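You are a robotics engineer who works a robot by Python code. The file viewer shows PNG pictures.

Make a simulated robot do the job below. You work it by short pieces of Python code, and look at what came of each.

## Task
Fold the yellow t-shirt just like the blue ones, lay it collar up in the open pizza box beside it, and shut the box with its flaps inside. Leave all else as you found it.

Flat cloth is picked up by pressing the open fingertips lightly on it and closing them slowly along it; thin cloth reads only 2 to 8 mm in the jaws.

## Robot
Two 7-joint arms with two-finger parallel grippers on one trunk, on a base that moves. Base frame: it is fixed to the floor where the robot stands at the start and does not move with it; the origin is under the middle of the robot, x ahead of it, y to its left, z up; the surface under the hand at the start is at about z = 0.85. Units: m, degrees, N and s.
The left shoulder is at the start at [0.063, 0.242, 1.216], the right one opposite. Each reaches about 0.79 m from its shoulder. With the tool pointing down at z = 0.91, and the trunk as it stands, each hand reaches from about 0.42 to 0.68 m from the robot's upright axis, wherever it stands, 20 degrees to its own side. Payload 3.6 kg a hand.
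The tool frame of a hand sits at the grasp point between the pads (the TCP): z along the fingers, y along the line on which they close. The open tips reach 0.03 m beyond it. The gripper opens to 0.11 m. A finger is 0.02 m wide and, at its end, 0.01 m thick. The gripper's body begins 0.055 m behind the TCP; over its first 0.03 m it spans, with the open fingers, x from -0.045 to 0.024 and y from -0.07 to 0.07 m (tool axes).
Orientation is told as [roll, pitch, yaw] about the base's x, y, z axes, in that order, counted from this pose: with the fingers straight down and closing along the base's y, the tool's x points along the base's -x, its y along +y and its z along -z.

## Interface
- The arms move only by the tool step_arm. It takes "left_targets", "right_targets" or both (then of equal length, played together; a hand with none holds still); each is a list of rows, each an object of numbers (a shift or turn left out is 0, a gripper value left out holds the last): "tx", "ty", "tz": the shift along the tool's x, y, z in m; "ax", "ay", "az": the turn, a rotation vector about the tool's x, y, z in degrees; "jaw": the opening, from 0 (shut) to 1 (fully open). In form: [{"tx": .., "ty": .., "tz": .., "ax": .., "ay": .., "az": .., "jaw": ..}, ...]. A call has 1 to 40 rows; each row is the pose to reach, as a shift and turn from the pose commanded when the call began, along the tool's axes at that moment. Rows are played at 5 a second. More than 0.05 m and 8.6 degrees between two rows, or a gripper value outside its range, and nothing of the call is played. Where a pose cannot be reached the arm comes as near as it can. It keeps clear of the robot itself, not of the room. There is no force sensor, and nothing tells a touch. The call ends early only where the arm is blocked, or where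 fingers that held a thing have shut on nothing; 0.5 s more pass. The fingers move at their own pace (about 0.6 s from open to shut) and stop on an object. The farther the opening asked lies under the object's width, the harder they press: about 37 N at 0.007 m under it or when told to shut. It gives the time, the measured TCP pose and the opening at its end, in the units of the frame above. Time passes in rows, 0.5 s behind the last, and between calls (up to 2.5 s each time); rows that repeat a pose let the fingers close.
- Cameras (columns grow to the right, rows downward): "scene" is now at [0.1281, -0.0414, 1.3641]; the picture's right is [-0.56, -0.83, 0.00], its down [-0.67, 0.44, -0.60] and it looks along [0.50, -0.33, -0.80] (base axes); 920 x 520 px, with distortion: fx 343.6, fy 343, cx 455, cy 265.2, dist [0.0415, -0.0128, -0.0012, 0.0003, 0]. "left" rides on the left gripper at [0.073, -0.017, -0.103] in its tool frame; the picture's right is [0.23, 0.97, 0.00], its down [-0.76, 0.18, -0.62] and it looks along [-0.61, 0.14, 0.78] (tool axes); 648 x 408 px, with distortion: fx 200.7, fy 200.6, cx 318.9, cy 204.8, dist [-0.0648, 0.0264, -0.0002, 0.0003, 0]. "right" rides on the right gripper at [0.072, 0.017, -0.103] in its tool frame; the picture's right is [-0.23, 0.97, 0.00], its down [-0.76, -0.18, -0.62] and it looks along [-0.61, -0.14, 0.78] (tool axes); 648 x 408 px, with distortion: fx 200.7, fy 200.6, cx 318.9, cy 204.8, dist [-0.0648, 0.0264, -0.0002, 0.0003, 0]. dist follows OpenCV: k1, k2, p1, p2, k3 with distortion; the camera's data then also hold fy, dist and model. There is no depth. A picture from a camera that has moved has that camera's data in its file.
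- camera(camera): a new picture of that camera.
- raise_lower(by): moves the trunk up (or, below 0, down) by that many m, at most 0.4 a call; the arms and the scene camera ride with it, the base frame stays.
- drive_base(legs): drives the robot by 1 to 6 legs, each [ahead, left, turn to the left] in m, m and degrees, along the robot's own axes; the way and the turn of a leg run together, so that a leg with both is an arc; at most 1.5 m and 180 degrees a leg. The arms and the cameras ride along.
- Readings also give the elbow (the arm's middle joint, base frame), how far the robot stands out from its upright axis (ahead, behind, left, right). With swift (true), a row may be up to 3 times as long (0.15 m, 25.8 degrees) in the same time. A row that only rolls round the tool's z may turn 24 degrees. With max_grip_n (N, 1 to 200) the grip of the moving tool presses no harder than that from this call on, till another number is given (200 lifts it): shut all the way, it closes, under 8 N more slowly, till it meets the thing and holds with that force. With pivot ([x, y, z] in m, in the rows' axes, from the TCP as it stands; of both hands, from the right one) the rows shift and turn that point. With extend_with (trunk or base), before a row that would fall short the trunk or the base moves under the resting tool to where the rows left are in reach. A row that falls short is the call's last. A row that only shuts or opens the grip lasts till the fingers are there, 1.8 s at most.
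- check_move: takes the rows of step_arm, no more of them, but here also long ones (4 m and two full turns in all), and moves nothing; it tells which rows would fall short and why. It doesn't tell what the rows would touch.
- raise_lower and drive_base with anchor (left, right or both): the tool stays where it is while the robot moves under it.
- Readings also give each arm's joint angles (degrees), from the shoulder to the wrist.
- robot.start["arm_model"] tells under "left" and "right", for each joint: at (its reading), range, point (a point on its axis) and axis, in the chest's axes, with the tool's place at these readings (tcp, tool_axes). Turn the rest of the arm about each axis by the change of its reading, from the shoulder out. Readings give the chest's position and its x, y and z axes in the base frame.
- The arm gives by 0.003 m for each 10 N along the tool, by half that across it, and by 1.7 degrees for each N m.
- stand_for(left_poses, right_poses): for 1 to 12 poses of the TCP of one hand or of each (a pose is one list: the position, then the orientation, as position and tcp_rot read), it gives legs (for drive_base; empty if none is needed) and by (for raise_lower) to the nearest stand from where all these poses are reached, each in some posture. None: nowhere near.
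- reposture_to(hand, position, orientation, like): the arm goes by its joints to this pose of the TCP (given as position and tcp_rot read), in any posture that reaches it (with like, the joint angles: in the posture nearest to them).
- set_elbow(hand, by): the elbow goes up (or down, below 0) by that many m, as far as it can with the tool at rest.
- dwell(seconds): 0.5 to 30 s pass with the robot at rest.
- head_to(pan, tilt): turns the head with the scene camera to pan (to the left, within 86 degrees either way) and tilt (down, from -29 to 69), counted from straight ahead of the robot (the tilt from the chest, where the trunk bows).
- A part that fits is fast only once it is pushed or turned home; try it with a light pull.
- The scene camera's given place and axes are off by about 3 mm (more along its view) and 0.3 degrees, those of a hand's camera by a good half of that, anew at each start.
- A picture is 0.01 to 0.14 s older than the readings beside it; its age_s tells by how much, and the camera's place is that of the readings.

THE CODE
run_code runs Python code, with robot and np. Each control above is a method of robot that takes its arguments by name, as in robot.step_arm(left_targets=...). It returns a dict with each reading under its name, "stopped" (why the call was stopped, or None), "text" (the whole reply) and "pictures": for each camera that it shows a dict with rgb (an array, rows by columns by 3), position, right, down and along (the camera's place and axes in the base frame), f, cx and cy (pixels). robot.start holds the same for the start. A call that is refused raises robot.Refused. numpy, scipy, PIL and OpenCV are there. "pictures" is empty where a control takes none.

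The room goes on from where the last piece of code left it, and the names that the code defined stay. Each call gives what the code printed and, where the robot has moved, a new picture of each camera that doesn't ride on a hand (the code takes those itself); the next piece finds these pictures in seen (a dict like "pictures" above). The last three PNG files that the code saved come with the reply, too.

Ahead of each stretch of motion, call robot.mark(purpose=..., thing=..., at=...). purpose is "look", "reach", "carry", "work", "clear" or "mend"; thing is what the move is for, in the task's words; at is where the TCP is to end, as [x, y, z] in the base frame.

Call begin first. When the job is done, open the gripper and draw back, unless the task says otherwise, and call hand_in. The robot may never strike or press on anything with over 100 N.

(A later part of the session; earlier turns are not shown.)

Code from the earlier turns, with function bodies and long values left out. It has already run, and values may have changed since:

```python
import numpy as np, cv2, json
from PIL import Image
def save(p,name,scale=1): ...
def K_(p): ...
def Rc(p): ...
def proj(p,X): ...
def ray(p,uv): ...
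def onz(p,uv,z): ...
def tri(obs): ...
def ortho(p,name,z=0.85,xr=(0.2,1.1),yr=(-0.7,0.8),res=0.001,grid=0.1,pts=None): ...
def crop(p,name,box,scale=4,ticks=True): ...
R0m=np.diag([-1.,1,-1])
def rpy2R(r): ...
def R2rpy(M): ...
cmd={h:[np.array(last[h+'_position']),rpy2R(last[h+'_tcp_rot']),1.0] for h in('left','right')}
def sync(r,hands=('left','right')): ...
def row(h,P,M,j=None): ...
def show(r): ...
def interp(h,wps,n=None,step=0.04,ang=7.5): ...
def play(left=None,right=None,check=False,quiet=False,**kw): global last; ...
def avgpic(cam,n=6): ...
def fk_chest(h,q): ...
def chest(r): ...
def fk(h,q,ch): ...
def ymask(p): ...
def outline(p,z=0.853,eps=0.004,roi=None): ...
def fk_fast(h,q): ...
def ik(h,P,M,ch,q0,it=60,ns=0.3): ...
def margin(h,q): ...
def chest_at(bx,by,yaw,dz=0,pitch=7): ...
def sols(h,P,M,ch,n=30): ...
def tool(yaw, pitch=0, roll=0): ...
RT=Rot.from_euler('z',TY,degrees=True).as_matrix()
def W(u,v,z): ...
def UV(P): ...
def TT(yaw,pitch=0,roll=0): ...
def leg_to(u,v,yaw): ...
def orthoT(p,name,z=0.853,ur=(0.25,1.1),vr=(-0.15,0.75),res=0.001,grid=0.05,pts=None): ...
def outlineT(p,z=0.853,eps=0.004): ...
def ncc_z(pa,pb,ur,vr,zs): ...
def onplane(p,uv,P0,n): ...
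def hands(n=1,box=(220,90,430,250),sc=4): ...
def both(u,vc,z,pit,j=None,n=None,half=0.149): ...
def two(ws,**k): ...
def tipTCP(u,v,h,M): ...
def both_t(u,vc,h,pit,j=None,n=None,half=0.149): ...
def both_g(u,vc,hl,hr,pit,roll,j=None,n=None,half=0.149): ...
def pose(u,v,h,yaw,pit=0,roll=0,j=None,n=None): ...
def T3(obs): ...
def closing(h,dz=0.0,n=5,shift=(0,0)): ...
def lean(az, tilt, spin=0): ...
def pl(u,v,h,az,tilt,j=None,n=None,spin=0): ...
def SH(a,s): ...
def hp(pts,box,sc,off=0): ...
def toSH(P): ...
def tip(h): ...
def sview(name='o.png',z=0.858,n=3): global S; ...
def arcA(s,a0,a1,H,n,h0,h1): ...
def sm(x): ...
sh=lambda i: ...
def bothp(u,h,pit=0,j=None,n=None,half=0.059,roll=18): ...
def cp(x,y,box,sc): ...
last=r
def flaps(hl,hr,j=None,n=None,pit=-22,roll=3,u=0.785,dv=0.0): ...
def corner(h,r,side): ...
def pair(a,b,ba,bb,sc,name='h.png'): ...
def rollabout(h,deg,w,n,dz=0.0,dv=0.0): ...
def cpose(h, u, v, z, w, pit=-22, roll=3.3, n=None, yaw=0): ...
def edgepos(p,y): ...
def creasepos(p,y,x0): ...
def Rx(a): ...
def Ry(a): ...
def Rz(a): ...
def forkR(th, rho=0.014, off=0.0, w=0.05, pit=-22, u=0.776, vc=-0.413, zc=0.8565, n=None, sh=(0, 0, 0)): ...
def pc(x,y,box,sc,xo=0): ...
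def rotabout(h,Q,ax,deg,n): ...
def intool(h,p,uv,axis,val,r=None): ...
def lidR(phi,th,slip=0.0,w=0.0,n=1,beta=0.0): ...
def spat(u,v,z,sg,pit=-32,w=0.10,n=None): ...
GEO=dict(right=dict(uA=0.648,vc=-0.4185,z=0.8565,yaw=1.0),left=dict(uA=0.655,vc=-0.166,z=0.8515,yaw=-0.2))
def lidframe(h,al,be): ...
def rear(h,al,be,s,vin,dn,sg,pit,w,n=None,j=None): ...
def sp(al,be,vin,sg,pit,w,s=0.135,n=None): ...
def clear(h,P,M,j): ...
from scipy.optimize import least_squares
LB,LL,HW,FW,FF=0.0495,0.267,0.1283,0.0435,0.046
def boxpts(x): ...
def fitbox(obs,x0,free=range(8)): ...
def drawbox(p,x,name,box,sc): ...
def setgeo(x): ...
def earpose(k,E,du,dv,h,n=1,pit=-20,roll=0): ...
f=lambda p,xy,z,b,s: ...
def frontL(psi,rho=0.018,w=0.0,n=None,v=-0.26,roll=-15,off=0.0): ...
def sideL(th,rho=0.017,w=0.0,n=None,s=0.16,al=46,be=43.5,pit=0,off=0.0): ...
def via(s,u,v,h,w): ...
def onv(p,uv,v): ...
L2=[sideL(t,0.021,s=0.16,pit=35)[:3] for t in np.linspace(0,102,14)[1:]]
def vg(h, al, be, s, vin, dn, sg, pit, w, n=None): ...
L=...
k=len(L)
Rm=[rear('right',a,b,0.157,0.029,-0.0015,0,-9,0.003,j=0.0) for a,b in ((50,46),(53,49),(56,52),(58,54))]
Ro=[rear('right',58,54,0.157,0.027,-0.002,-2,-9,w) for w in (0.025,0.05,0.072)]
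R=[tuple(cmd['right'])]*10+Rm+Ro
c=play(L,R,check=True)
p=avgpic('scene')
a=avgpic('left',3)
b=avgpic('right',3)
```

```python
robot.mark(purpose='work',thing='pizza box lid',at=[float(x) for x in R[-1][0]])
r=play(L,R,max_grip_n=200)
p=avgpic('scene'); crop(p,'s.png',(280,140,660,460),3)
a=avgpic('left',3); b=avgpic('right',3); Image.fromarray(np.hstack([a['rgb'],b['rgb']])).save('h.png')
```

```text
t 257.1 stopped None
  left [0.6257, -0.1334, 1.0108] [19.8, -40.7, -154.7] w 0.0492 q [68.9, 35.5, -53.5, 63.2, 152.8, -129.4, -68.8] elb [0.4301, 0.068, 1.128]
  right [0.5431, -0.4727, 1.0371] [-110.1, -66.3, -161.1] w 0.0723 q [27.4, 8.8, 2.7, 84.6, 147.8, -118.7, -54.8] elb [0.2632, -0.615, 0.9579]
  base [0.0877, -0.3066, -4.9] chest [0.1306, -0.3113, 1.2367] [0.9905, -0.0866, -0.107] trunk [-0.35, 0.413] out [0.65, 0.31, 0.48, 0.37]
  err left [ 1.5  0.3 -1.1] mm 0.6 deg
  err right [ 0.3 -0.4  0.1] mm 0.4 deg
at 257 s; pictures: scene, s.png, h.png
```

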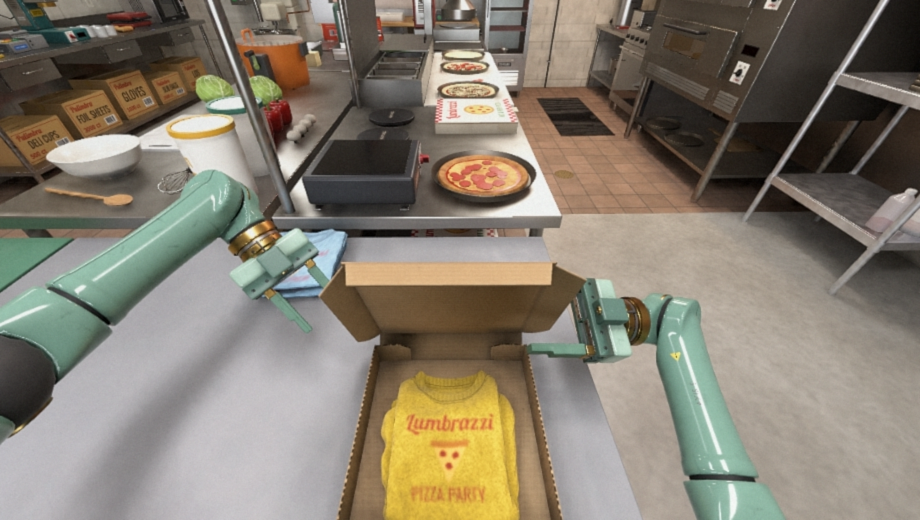

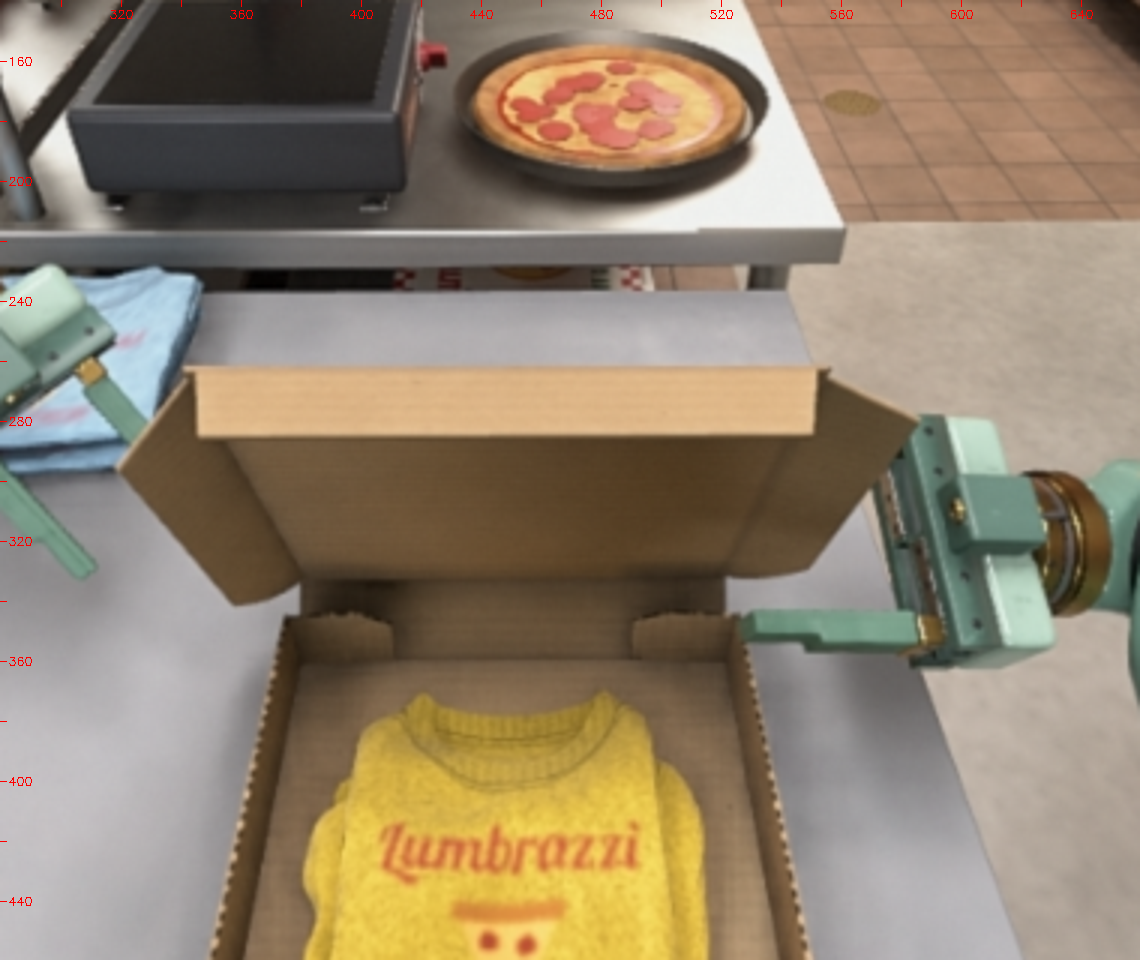

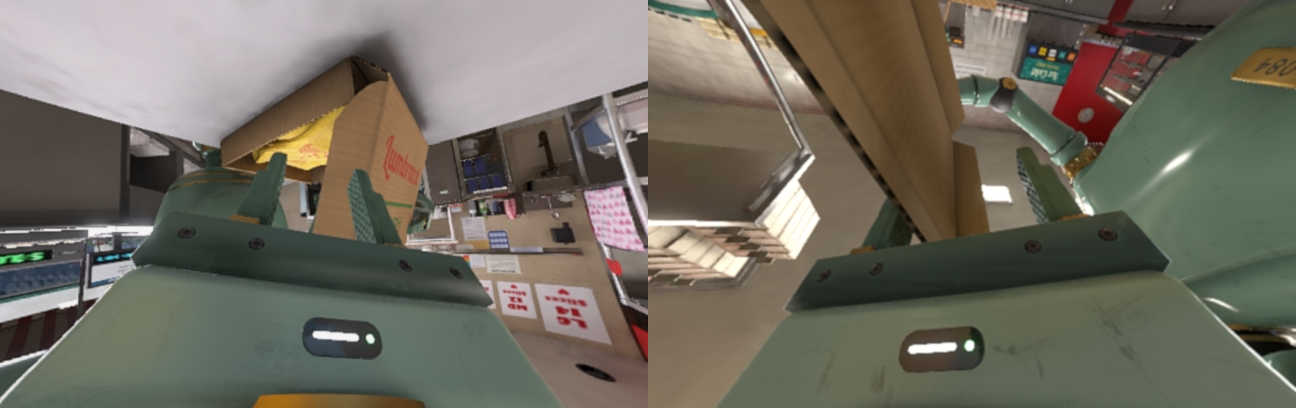

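```python
bx=(280,140,660,460)
O={'CL':(187,369),'CR':(829,370),'EL':(198,437),'ER':(813,434),'FL':(119,467),'FR':(919,419),'KL':(235,604),'KR':(809,568),'BL':(301,581),'BR':(727,577),'WL':(286,618),'WR':(745,617)}
obs=[(p,k,np.array(pc(*v,bx,3))) for k,v in O.items()]
X21=fitbox(obs,[0.6466,-0.297,0.3,58,54,52,30,65,0])
drawbox(p,X21,'s.png',(280,220,660,520),3)
drawbox(a,X21,'h.png',(200,40,480,260),4)
print(corner('right',last,-1),corner('right',last,1))
```

```text
uA 0.6400 v0 -0.2974 yaw -0.4 alpha 44.0 beta 66.9 (phi 110.9) L 48.5 R 15.7 front 61.1 tilt 0.0 rms 0.62
[ 0.6131 -0.3965  1.0457] [ 0.5462 -0.3984  1.0184]
at 257 s; pictures: s.png, h.png
```

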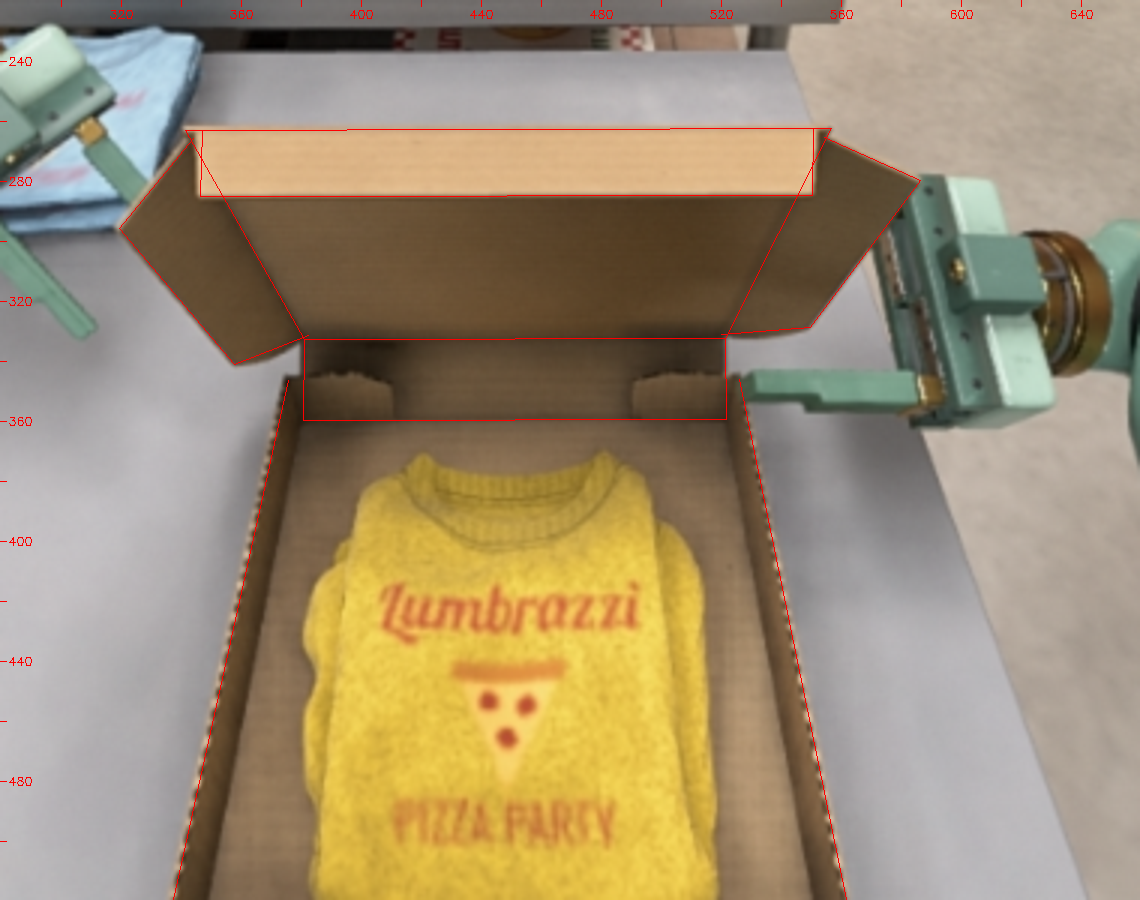

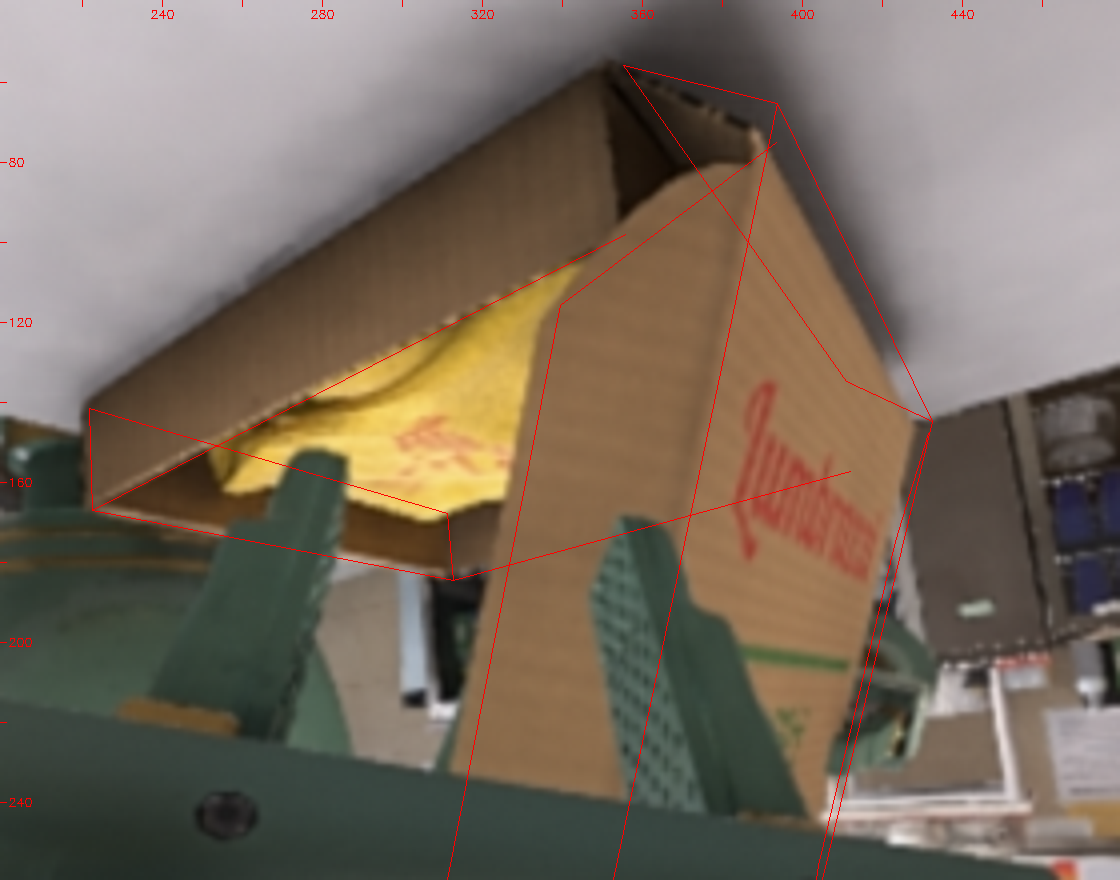

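```python
bl=(200,40,480,260)
OL={'AL':(607,62),'BL':(757,130),'TL':(88,510),'tL':(84,410),'BR':(915,422),'KL':(545,315)}
obs2=obs+[(a,k,np.array(pc(*v,bl,4))) for k,v in OL.items()]
X21=fitbox(obs2,X21)
drawbox(p,X21,'s.png',(280,220,660,520),3)
drawbox(a,X21,'h.png',(200,40,480,260),4)
drawbox(b,X21,'g.png',(60,0,460,280),3)
```

```text
uA 0.6378 v0 -0.2971 yaw -0.4 alpha 47.1 beta 63.4 (phi 110.5) L 49.0 R 15.5 front 62.5 tilt 0.0 rms 1.16
at 257 s; pictures: s.png, h.png, g.png
```

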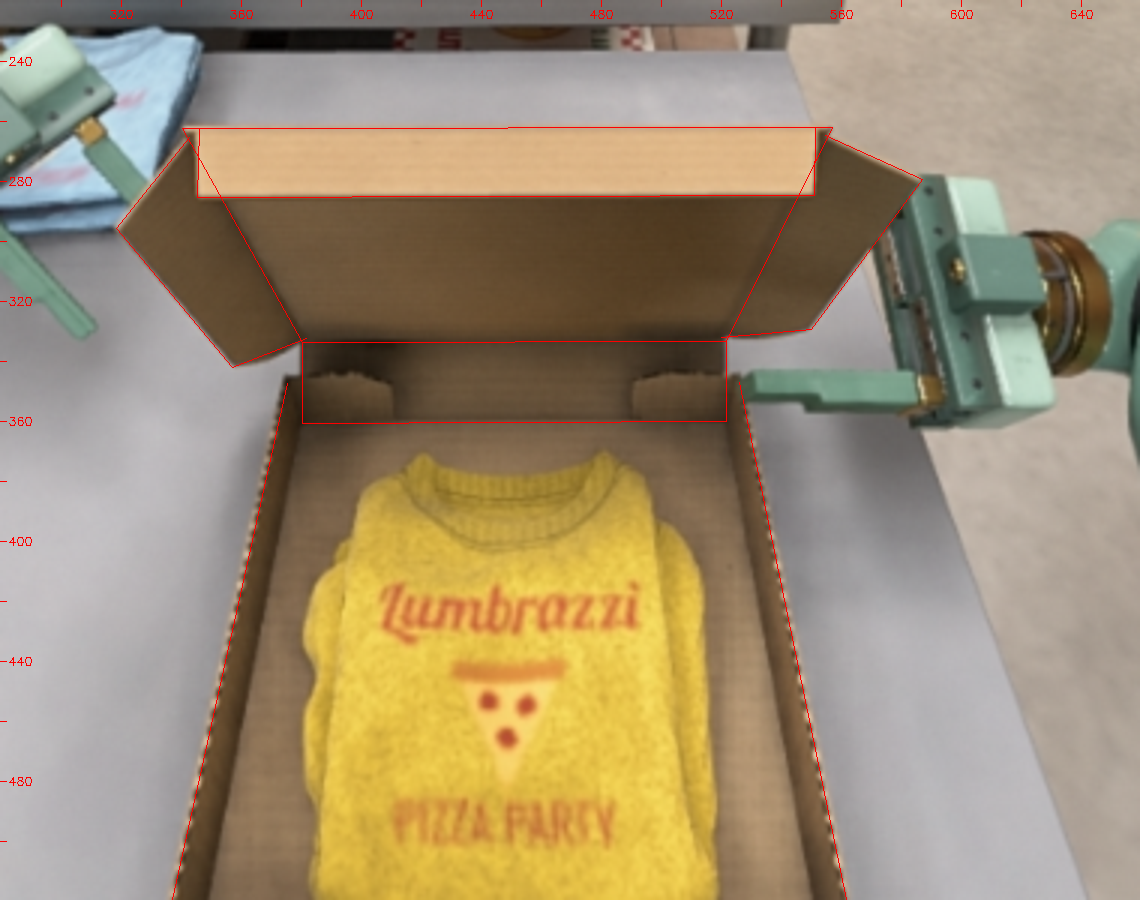

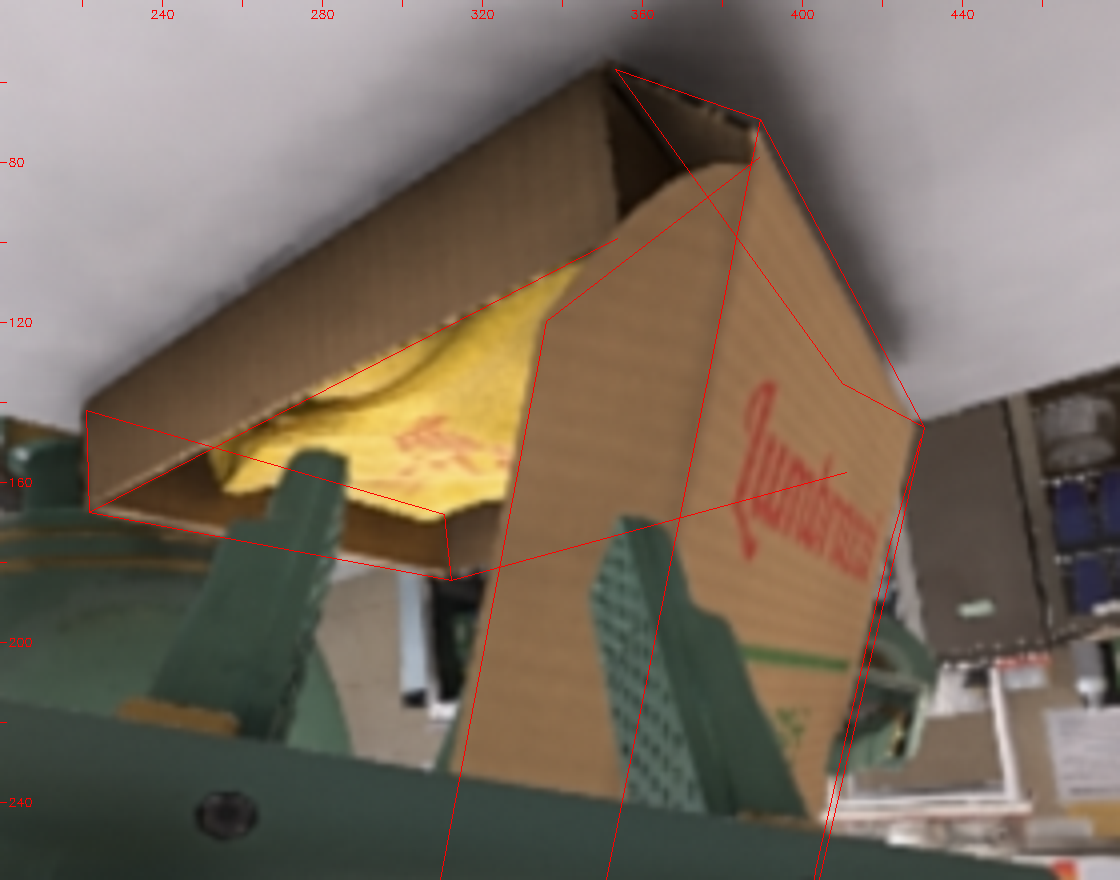

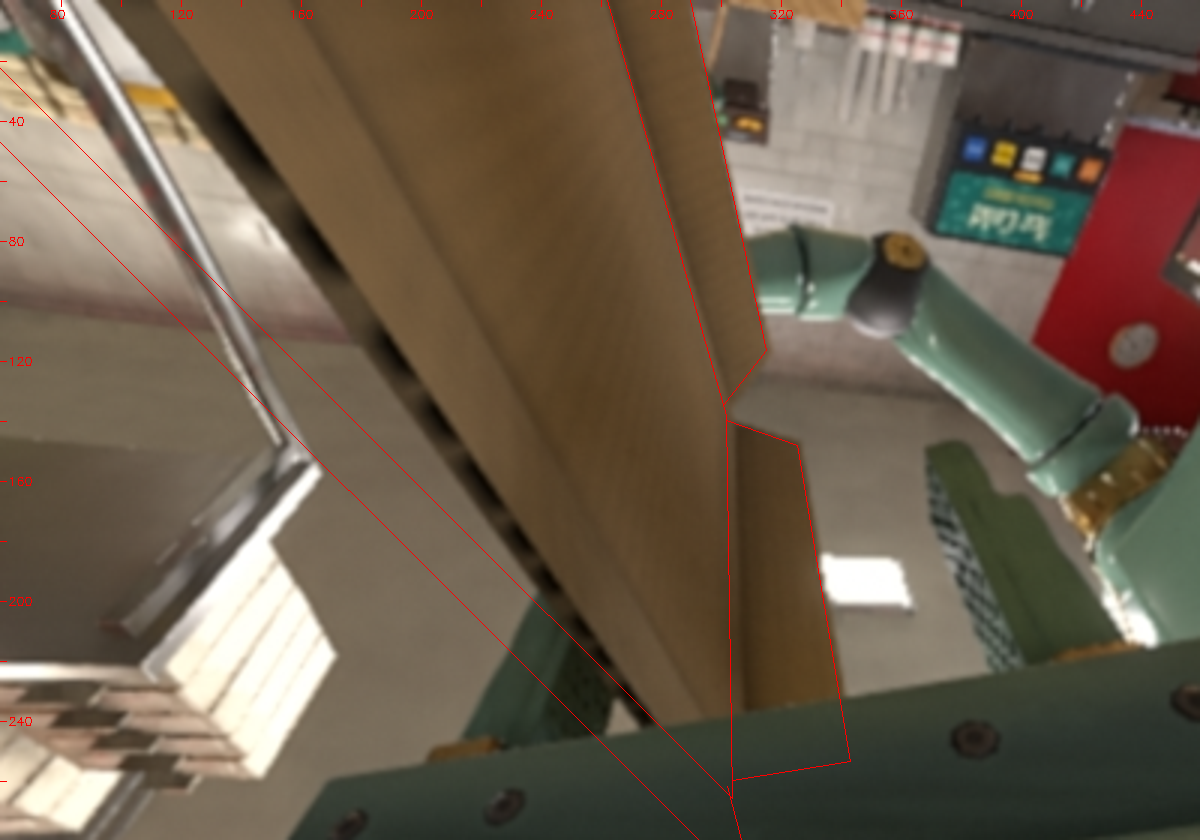

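```python
def drawbox(p,x,name,box,sc,off=(0,0,0)):
    crop(p,name,box,sc); im=np.array(Image.open(name)); P=boxpts(x); o=RT@np.array(off,float)
    for ch in ('AL AR BR BL AL','BL CL CR BR','NL KL FL cL','NR KR FR cR','eL EL ER eR','WL TL TR WR','TL tL tR TR'):
        ks=ch.split()
        for k0,k1 in zip(ks[:-1],ks[1:]):
            q=proj(p,np.linspace(P[k0],P[k1],40)+o); ok=q[:,0]>-5e3
            q=((q[ok]-box[:2]+0.5)*sc).round().astype(np.int32)
            if len(q)>1: cv2.polylines(im,[q],False,(255,0,0),1)
    Image.fromarray(im).save(name)
def linres(p,P0,P1,uv):
    q=proj(p,np.linspace(P0,P1,200)); q=q[q[:,0]>-5e3]; i=np.argmin(np.linalg.norm(q-uv,axis=1)); i=min(max(i,1),len(q)-2)
    t=q[i+1]-q[i-1]; t/=np.linalg.norm(t); d=uv-q[i]; return t[0]*d[1]-t[1]*d[0]
def fitall(pts,lines,x0,offs0,free=range(8),so=0.004):
    # pts: (pic,cam,key,uv); lines: (pic,cam,k0,k1,uv); offsets (box as seen in each hand's frame) are free with a prior
    x0=np.array(x0,float); free=list(free); n=len(free)
    def f(y):
        x=x0.copy(); x[free]=y[:n]; P=boxpts(x); o={'scene':np.zeros(3),'left':RT@y[n:n+3],'right':RT@y[n+3:n+6]}
        r=[proj(p,P[k]+o[c])[0]-uv for p,c,k,uv in pts]+[[linres(p,P[k0]+o[c],P[k1]+o[c],uv)] for p,c,k0,k1,uv in lines]
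        return np.concatenate(r+[(y[:n]-x0[free])*1e-3,(y[n:]-np.ravel(offs0))/so])
    s=least_squares(f,np.r_[x0[free],np.ravel(offs0)],x_scale=[[.001,.001,1,1,1,1,1,1,1][i] for i in free]+[.001]*6); x=x0.copy(); x[free]=s.x[:n]
    print('uA %.4f v0 %.4f yaw %.1f alpha %.1f beta %.1f (phi %.1f) L %.1f R %.1f front %.1f tilt %.1f'%(*x[:5],x[3]+x[4],*x[5:]),'rms',round(np.sqrt(np.mean(s.fun[:2*len(pts)+len(lines)]**2)),2),'offs mm',(s.x[n:]*1000).round(1))
    return x,s.x[n:].reshape(2,3)
br=(60,0,460,280)
pts=[(p,'scene',k,np.array(pc(*v,bx,3))) for k,v in O.items()]+[(a,'left',k,np.array(pc(*v,bl,4))) for k,v in OL.items()]
pts+=[(b,'right','EL',np.array(pc(800,445,br,3))),(b,'right','FL',np.array(pc(767,350,br,3))),(b,'right','CL',np.array(pc(727,407,br,3)))]
lines=[(a,'left','KL','FL',np.array(pc(453,765,bl,4))),(a,'left','KL','FL',np.array(pc(505,500,bl,4))),(a,'left','NL','cL',np.array(pc(690,480,bl,4))),(a,'left','NL','cL',np.array(pc(635,760,bl,4)))]
lines+=[(b,'right','KR','FR',np.array(pc(330,260,br,3))),(b,'right','KR','FR',np.array(pc(545,575,br,3))),(b,'right','NR','cR',np.array(pc(385,200,br,3))),(b,'right','NR','cR',np.array(pc(610,590,br,3)))]
X21,OFF=fitall(pts,lines,X21,[(-0.003,0,-0.001),(-0.004,0.003,0.004)])
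drawbox(a,X21,'h.png',bl,4,OFF[0]); drawbox(b,X21,'g.png',br,3,OFF[1])
```

```text
uA 0.6410 v0 -0.2974 yaw -0.4 alpha 47.0 beta 64.0 (phi 110.9) L 49.3 R 18.7 front 62.2 tilt 0.0 rms 0.9 offs mm [-4.4 -0.3 -1.1 -1.2  0.6  0.1]
at 257 s; pictures: h.png, g.png
```

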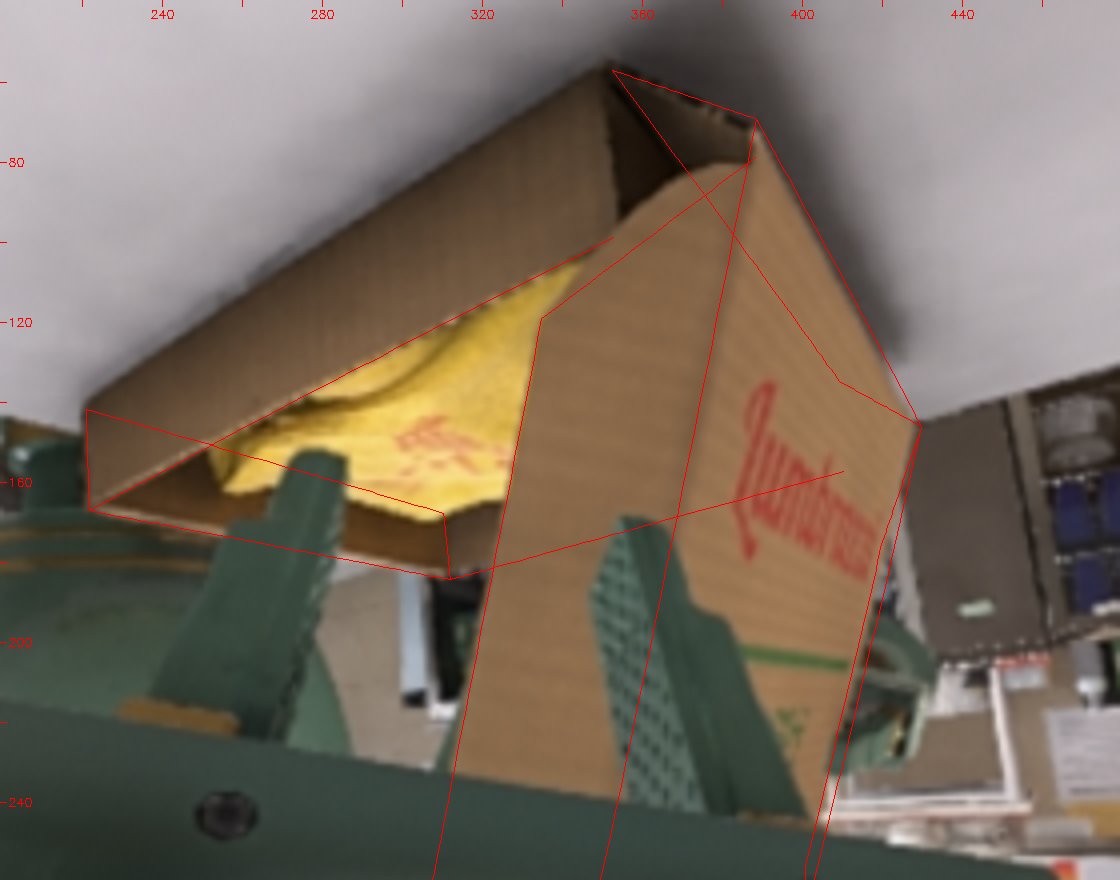

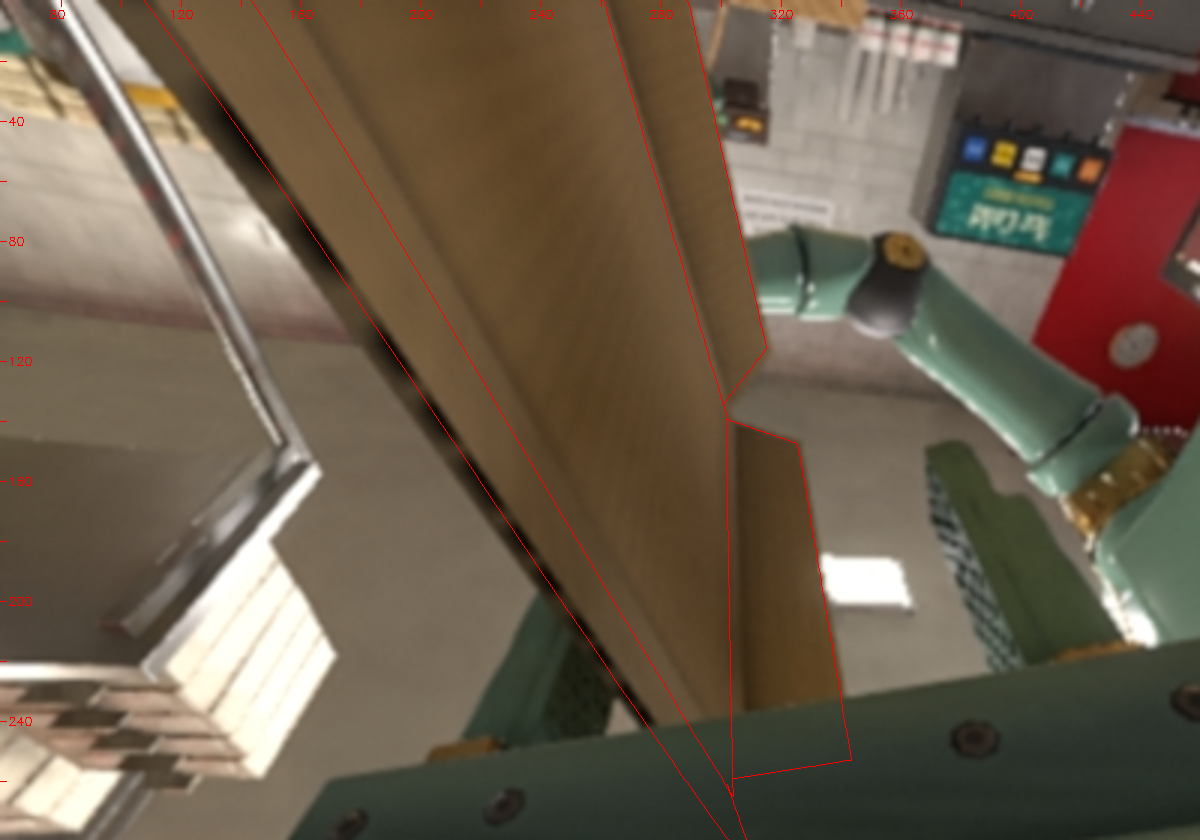

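```python
GEO['left']=dict(uA=0.6375,vc=-0.1694,z=0.8515,yaw=-0.4)
GEO['right']=dict(uA=0.6380,vc=-0.4237,z=0.8540,yaw=-0.4)
AL,BE=47,64
def sideR(th,rho,al,be,s=0.15,pit=30,w=0.0,n=None,off=0.0):
    Bp,F=lidframe('right',al,be); M=F@Rx(90-th)@Ry(pit)@R0m; t=np.radians(th)
    Q=Bp+F@np.array([s,-(rho*np.cos(t)-off*np.sin(t)),rho*np.sin(t)+off*np.cos(t)]); a=(Q-0.03*M[:,2],M,w/0.11)
    return a+(n,) if n else a
def inlid(h,al,be,P):
    Bp,F=lidframe(h,al,be); q=F.T@(P-Bp); q[1]*=(1 if h=='right' else -1); return q.round(4)
for h in('left','right'):
    P,M,j=cmd[h]; k=1 if h=='right' else -1
    for sx in(-0.01,0.01): print(h,inlid(h,AL,BE,P+M@[sx,-k*j*0.055,0.03]),inlid(h,AL,BE,P+M@[sx,k*j*0.055,0.03]))
L1=interp('left',[vg('left',AL,BE,0.112,-0.012,-0.007,-50,31,0.045,2),vg('left',AL,BE,0.11,0.008,-0.004,-52,30,0.044,1),vg('left',AL,BE,0.11,0.009,-0.0008,-52,30,0.044,1)])
R1=[tuple(cmd['right'])]*4+interp('right',[rear('right',AL,BE,0.157,0.008,-0.005,0,5,0.055,2),sideR(18,0.020,AL,BE,w=0.02,n=4,off=-0.001),sideR(18,0.020,AL,BE,w=0.0,n=1),sideR(18,0.020,AL,BE,w=0.0,n=1)])
bend=[sideR(t,0.020,AL,BE) for t in np.linspace(18,106,12)[1:]]
c=play(L1,R1+bend,check=True)
for w in R1[4:]+bend: 
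    print(UV(w[0]+0.03*w[1][:,2]).round(3),clear('right',*w),UV(w[0]+w[1]@[0.09,0.017,-0.103]).round(3))
```

```text
left [ 0.1221 -0.0456 -0.0041] [ 0.1216 -0.0806  0.0316]
left [ 0.1053 -0.0533 -0.0118] [ 0.1048 -0.0882  0.0239]
right [0.1855 0.0244 0.0005] [0.1842 0.0217 0.0724]
right [0.1657 0.0275 0.0002] [0.1645 0.0248 0.0722]
every row is in reach
[ 0.583 -0.406  1.04 ] [ 0.53  -0.521  0.989] [ 0.604 -0.537  0.946]
[ 0.591 -0.415  1.038] [ 0.531 -0.501  0.998] [ 0.602 -0.555  0.959]
[ 0.597 -0.421  1.036] [ 0.527 -0.503  1.003] [ 0.591 -0.567  0.967]
[ 0.603 -0.428  1.033] [ 0.523 -0.503  1.007] [ 0.579 -0.577  0.976]
[ 0.608 -0.435  1.031] [ 0.52  -0.503  1.012] [ 0.567 -0.584  0.985]
[ 0.613 -0.443  1.029] [ 0.518 -0.502  1.016] [ 0.555 -0.59   0.995]
[ 0.612 -0.443  1.028] [ 0.517 -0.502  1.015] [ 0.554 -0.589  0.994]
[ 0.612 -0.443  1.028] [ 0.517 -0.502  1.015] [ 0.554 -0.589  0.994]
[ 0.61  -0.441  1.027] [ 0.508 -0.487  1.012] [ 0.533 -0.577  0.986]
[ 0.608 -0.44   1.027] [ 0.501 -0.471  1.009] [ 0.514 -0.563  0.979]
[ 0.606 -0.438  1.026] [ 0.496 -0.454  1.007] [ 0.497 -0.545  0.972]
[ 0.604 -0.436  1.025] [ 0.493 -0.437  1.006] [ 0.483 -0.525  0.967]
[ 0.602 -0.434  1.025] [ 0.492 -0.419  1.005] [ 0.471 -0.504  0.962]
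[ 0.601 -0.432  1.024] [ 0.494 -0.402  1.006] [ 0.462 -0.48   0.958]
[ 0.6   -0.429  1.024] [ 0.498 -0.385  1.008] [ 0.456 -0.456  0.956]
[ 0.6   -0.426  1.024] [ 0.504 -0.368  1.01 ] [ 0.454 -0.431  0.955]
[ 0.6   -0.423  1.023] [ 0.511 -0.493  1.013] [ 0.454 -0.405  0.955]
[ 0.6   -0.421  1.024] [ 0.503 -0.477  1.01 ] [ 0.458 -0.381  0.957]
[ 0.6   -0.418  1.024] [ 0.498 -0.461  1.008] [ 0.466 -0.356  0.96 ]
at 257 s; pictures: scene
```

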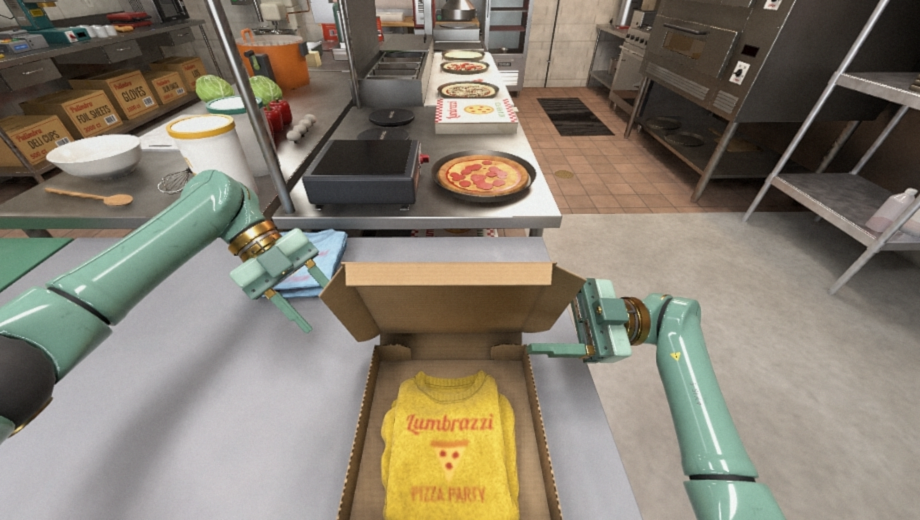

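```python
GEO['right']['uA']=0.6367
R1=[tuple(cmd['right'])]*4+interp('right',[rear('right',AL,BE,0.157,0.008,-0.005,0,5,0.055,2),sideR(18,0.020,AL,BE,w=0.02,n=4,off=-0.001),sideR(18,0.020,AL,BE,w=0.0,n=1)])
robot.mark(purpose='reach',thing='pizza box right flap',at=[float(x) for x in R1[-1][0]])
r=play(L1,R1)
p=avgpic('scene'); crop(p,'s.png',(280,200,660,460),3)
a=avgpic('left',3); b=avgpic('right',3); pair(a,b,(200,40,440,260),(200,40,440,260),3)
```

```text
t 259.9 stopped None
  left [0.6294, -0.1914, 0.999] [16.9, -42.2, -160.1] w 0.0453 q [72.7, 24.1, -57.7, 52.6, 153.5, -134.4, -69.3] elb [0.456, 0.0081, 1.1319]
  right [0.5601, -0.5132, 1.0398] [-42.5, -59.7, 104.2] w 0.0021 q [20.9, 11.0, 7.1, 114.5, 101.6, -104.5, -32.6] elb [0.2288, -0.6259, 0.9469]
  base [0.0877, -0.3066, -4.9] chest [0.1306, -0.3112, 1.2368] [0.9905, -0.0866, -0.1068] trunk [-0.35, 0.413] out [0.67, 0.31, 0.42, 0.37]
  err left [ 1.5  0.5 -1.9] mm 0.5 deg
  err right [ 0.5 -0.6  0.3] mm 0.1 deg
at 260 s; pictures: scene, s.png, h.png
```

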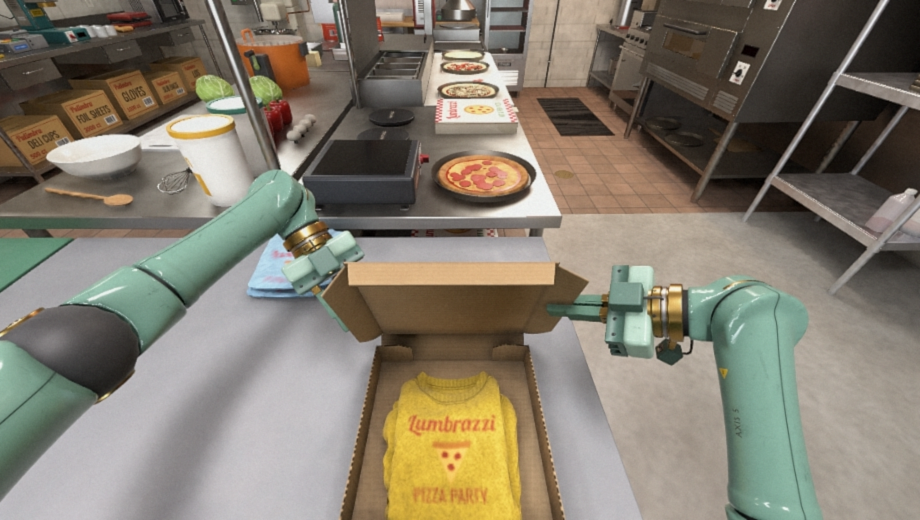

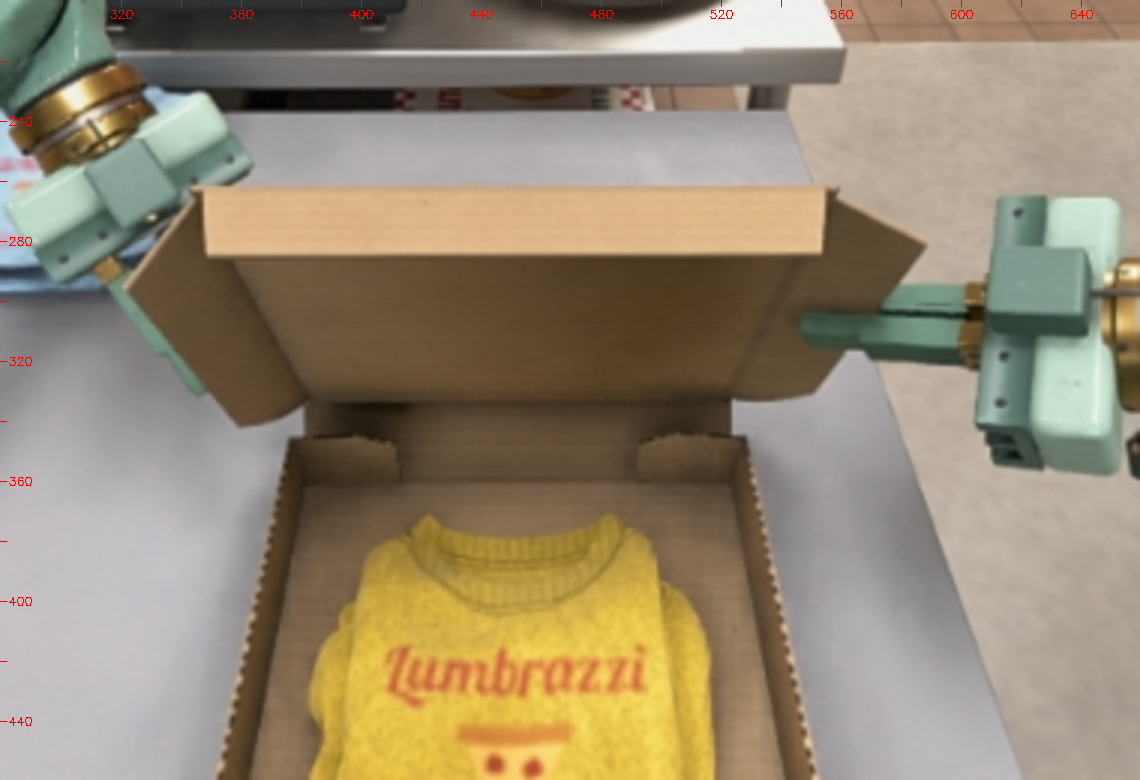

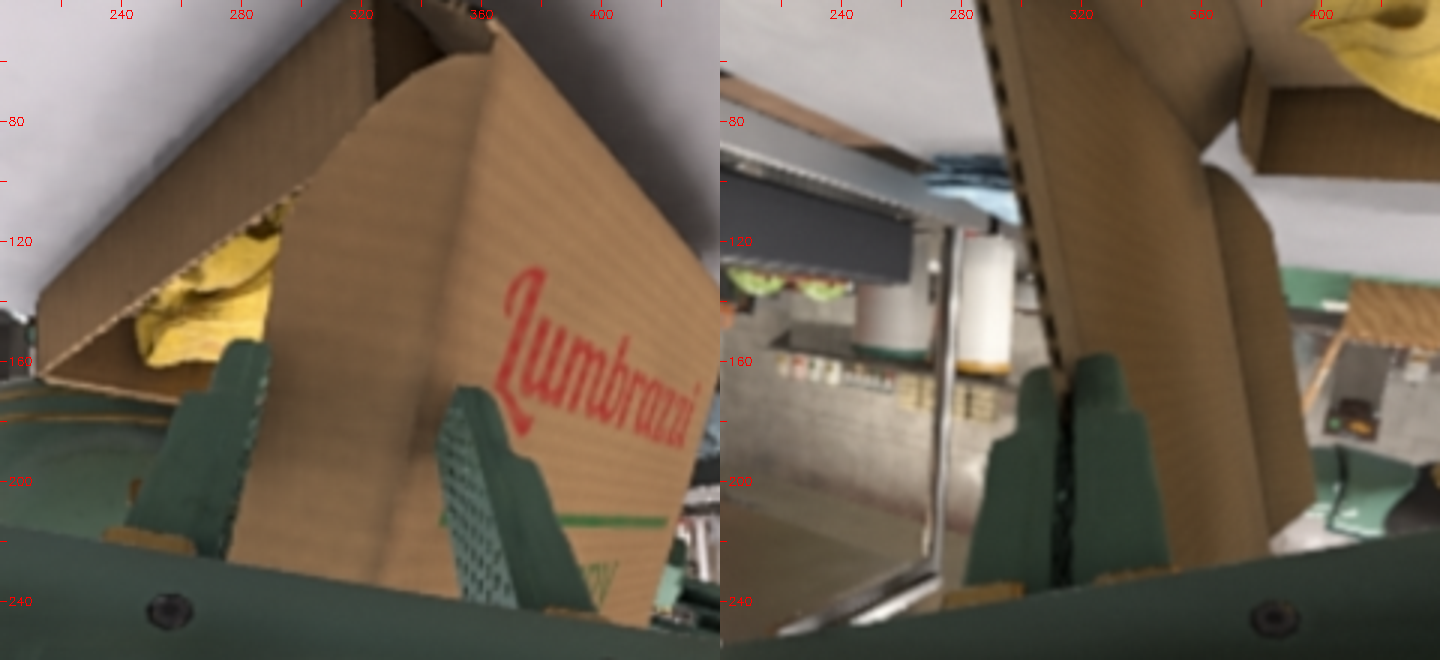

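```python
bx=(280,200,660,460); bl=(200,40,440,260)
O={'CL':(192,188),'CR':(838,190),'EL':(207,256),'ER':(821,254),'FL':(126,289),'FR':(926,245),'KL':(240,426),'KR':(813,394),'BL':(305,402),'BR':(731,398),'WL':(290,438),'WR':(748,436)}
pts=[(p,'scene',k,np.array(pc(*v,bx,3))) for k,v in O.items()]
pts+=[(a,'left',k,np.array(pc(*v,bl,3))) for k,v in {'BL':(497,27),'TL':(38,380),'tL':(40,297)}.items()]
pts+=[(b,'right',k,np.array(pc(*v,bl,3,720))) for k,v in {'BL':(1200,160),'FL':(1314,500)}.items()]
lines=[(a,'left','KL','FL',np.array(pc(*v,bl,3))) for v in((275,270),(230,555))]+[(a,'left','NL','cL',np.array(pc(*v,bl,3))) for v in((472,160),(435,320),(380,550))]
lines+=[(b,'right','KR','FR',np.array(pc(*v,bl,3,720))) for v in((1000,80),(1050,330))]
X22,OFF=fitall(pts,lines,X21,[(-0.004,0,-0.001),(-0.003,0.002,0.002)])
drawbox(a,X22,'h.png',bl,4,OFF[0]); drawbox(b,X22,'g.png',bl,4,OFF[1])
def fingers_in_box(h,x,off,r=None):
    r=r or last; P=np.array(r[h+'_position']); M=rpy2R(r[h+'_tcp_rot']); w=r[h+'_grip_width']; k=1 if h=='right' else -1
    Bx=RT@Rz(x[2]); Bp=W(x[0],x[1],0.853)+RT@np.array(off)+Bx@[0,-k*HW,0]+Bx@Ry(-x[3])@[LB,0,0]; F=Bx@Ry(-x[3]-x[4])
    for nm,sy in(('rear',-k),('front',k)):
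        o=[]
        for sx in(-0.01,0.01):
            q=F.T@(P+M@[sx,sy*w/2,0.03]-Bp); q[1]*=k; o.append((q.round(4).tolist(),'r %.4f ang %.1f'%(np.hypot(q[1],q[2]),np.degrees(np.arctan2(q[2],-q[1])))))
        print(h,nm,o)
fingers_in_box('left',X22,OFF[0]); fingers_in_box('right',X22,OFF[1])
```

```text
uA 0.6413 v0 -0.3000 yaw -0.6 alpha 49.1 beta 62.0 (phi 111.1) L 51.4 R 18.9 front 61.1 tilt 0.0 rms 0.9 offs mm [-6.9 -2.3 -0.3 -1.   5.4  5.3]
left rear [([0.1046, 0.0044, -0.0046], 'r 0.0063 ang -133.5'), ([0.0873, -0.0019, -0.0123], 'r 0.0124 ang -81.1')]
left front [([0.105, -0.0312, 0.0235], 'r 0.0391 ang 37.0'), ([0.0877, -0.0374, 0.0158], 'r 0.0407 ang 22.9')]
right rear [([0.1541, -0.016, 0.005], 'r 0.0168 ang 17.3'), ([0.1368, -0.0256, 0.0081], 'r 0.0268 ang 17.6')]
right front [([0.1541, -0.0154, 0.007], 'r 0.0169 ang 24.4'), ([0.1368, -0.0249, 0.0101], 'r 0.0269 ang 22.0')]
at 260 s; pictures: h.png, g.png
```

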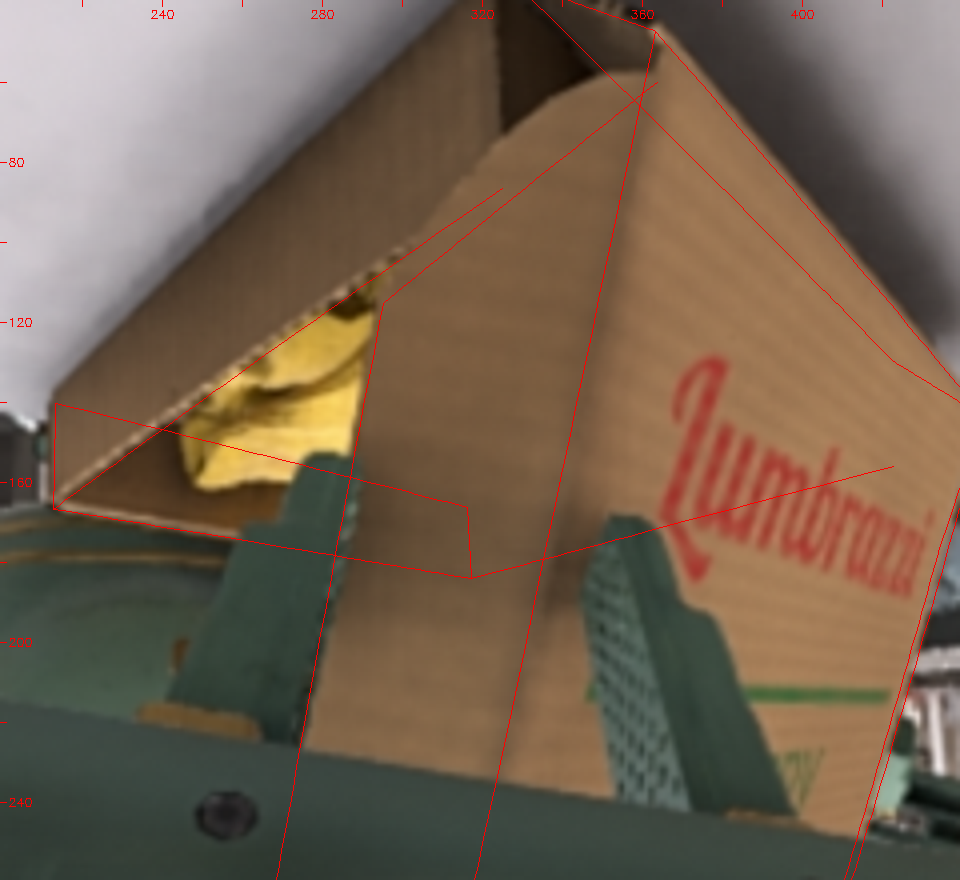

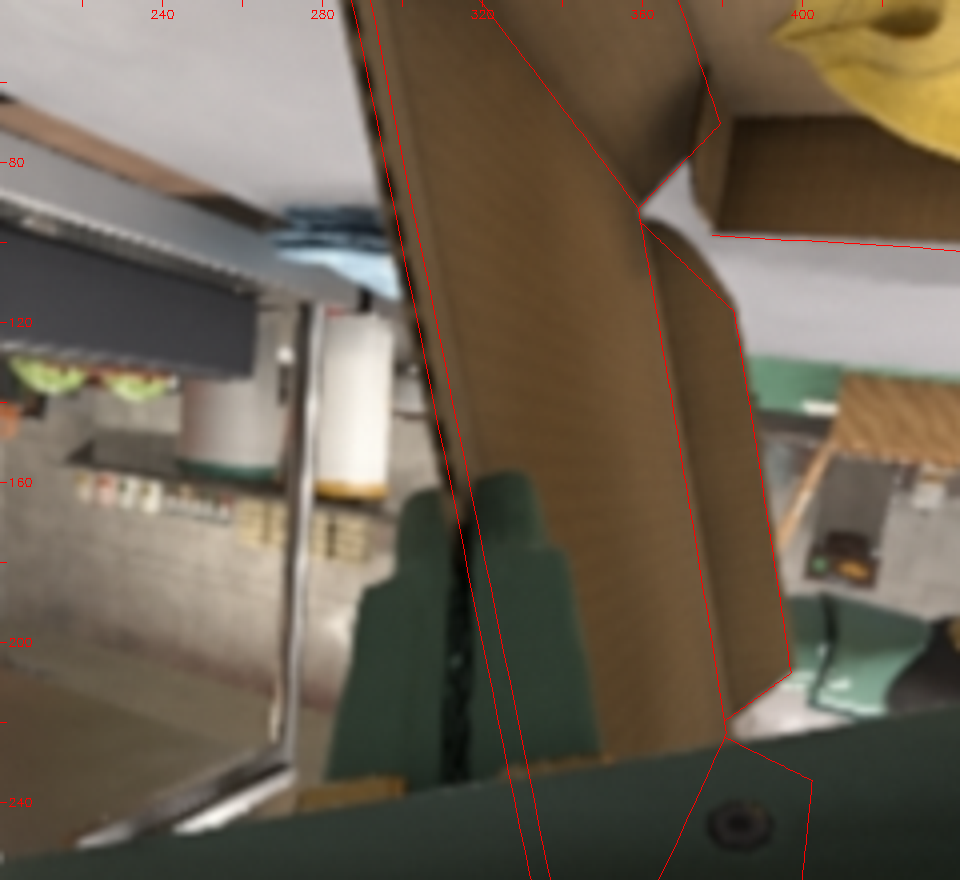

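```python
GEO['right']['vc']=-0.4228; GEO['left']['vc']=-0.1732; GEO['left']['uA']=0.6365
def cen(h,al,be,s,x,y,sg,pit,w,n=None):
    k=1 if h=='right' else -1
    Bp,F=lidframe(h,al,be); M=F@Rx(k*(90-sg))@Ry(pit)@R0m
    Q=Bp+F@np.array([s,k*x,y]); a=(Q-0.03*M[:,2],M,w/0.11)
    return a+(n,) if n else a
L2=interp('left',[vg('left',AL,BE,0.11,0.009,-0.0008,-52,30,0.042,2)])
R2=[sideR(t,0.021,AL,BE,n=1) for t in np.linspace(18,107,12)[1:]]+[sideR(107,0.021,AL,BE,n=1)]+[sideR(t,0.021,AL,BE,n=1) for t in np.linspace(107,66,6)[1:]]
R2+=[sideR(59,0.022,AL,BE,w=0.018,n=1),sideR(53,0.036,AL,BE,w=0.028,n=1),cen('right',AL,BE,0.147,-0.0345,0.045,45,30,0.03,1),cen('right',AL,BE,0.135,-0.055,0.032,13,30,0.035,4),cen('right',AL,BE,0.122,-0.048,0.015,-20,30,0.04,4),vg('right',AL,BE,0.111,-0.012,-0.007,-52,30,0.042,4)]
R2=interp('right',R2); print(len(R2))
c=play(L2,R2,check=True)
if 'every' in c['text']:
    robot.mark(purpose='work',thing='pizza box right flap',at=[float(x) for x in R2[-1][0]])
    r=play(L2,R2)
    p=avgpic('scene'); crop(p,'s.png',(280,200,660,460),3)
    a=avgpic('left',3); b=avgpic('right',3); pair(a,b,(200,40,440,260),(200,40,440,260),3)
```

```text
32
every row is in reach
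t 270.2 stopped None
  left [0.6287, -0.1958, 0.9994] [16.8, -42.2, -160.1] w 0.0423 q [72.6, 23.7, -57.7, 53.0, 153.2, -134.0, -69.0] elb [0.456, 0.0061, 1.1313]
  right [0.6069, -0.5203, 1.0066] [-17.3, -42.1, 150.6] w 0.0408 q [101.1, 22.1, -127.9, 49.9, -53.2, 105.2, 8.1] elb [0.4169, -0.675, 1.243]
  base [0.0877, -0.3066, -4.9] chest [0.1307, -0.3113, 1.237] [0.9905, -0.0867, -0.1068] trunk [-0.35, 0.413] out [0.68, 0.31, 0.42, 0.42]
  err left [ 1.6  0.6 -1.7] mm 0.5 deg
  err right [ 0.1 -0.6 -0.1] mm 0.3 deg
at 270 s; pictures: scene, s.png, h.png
```

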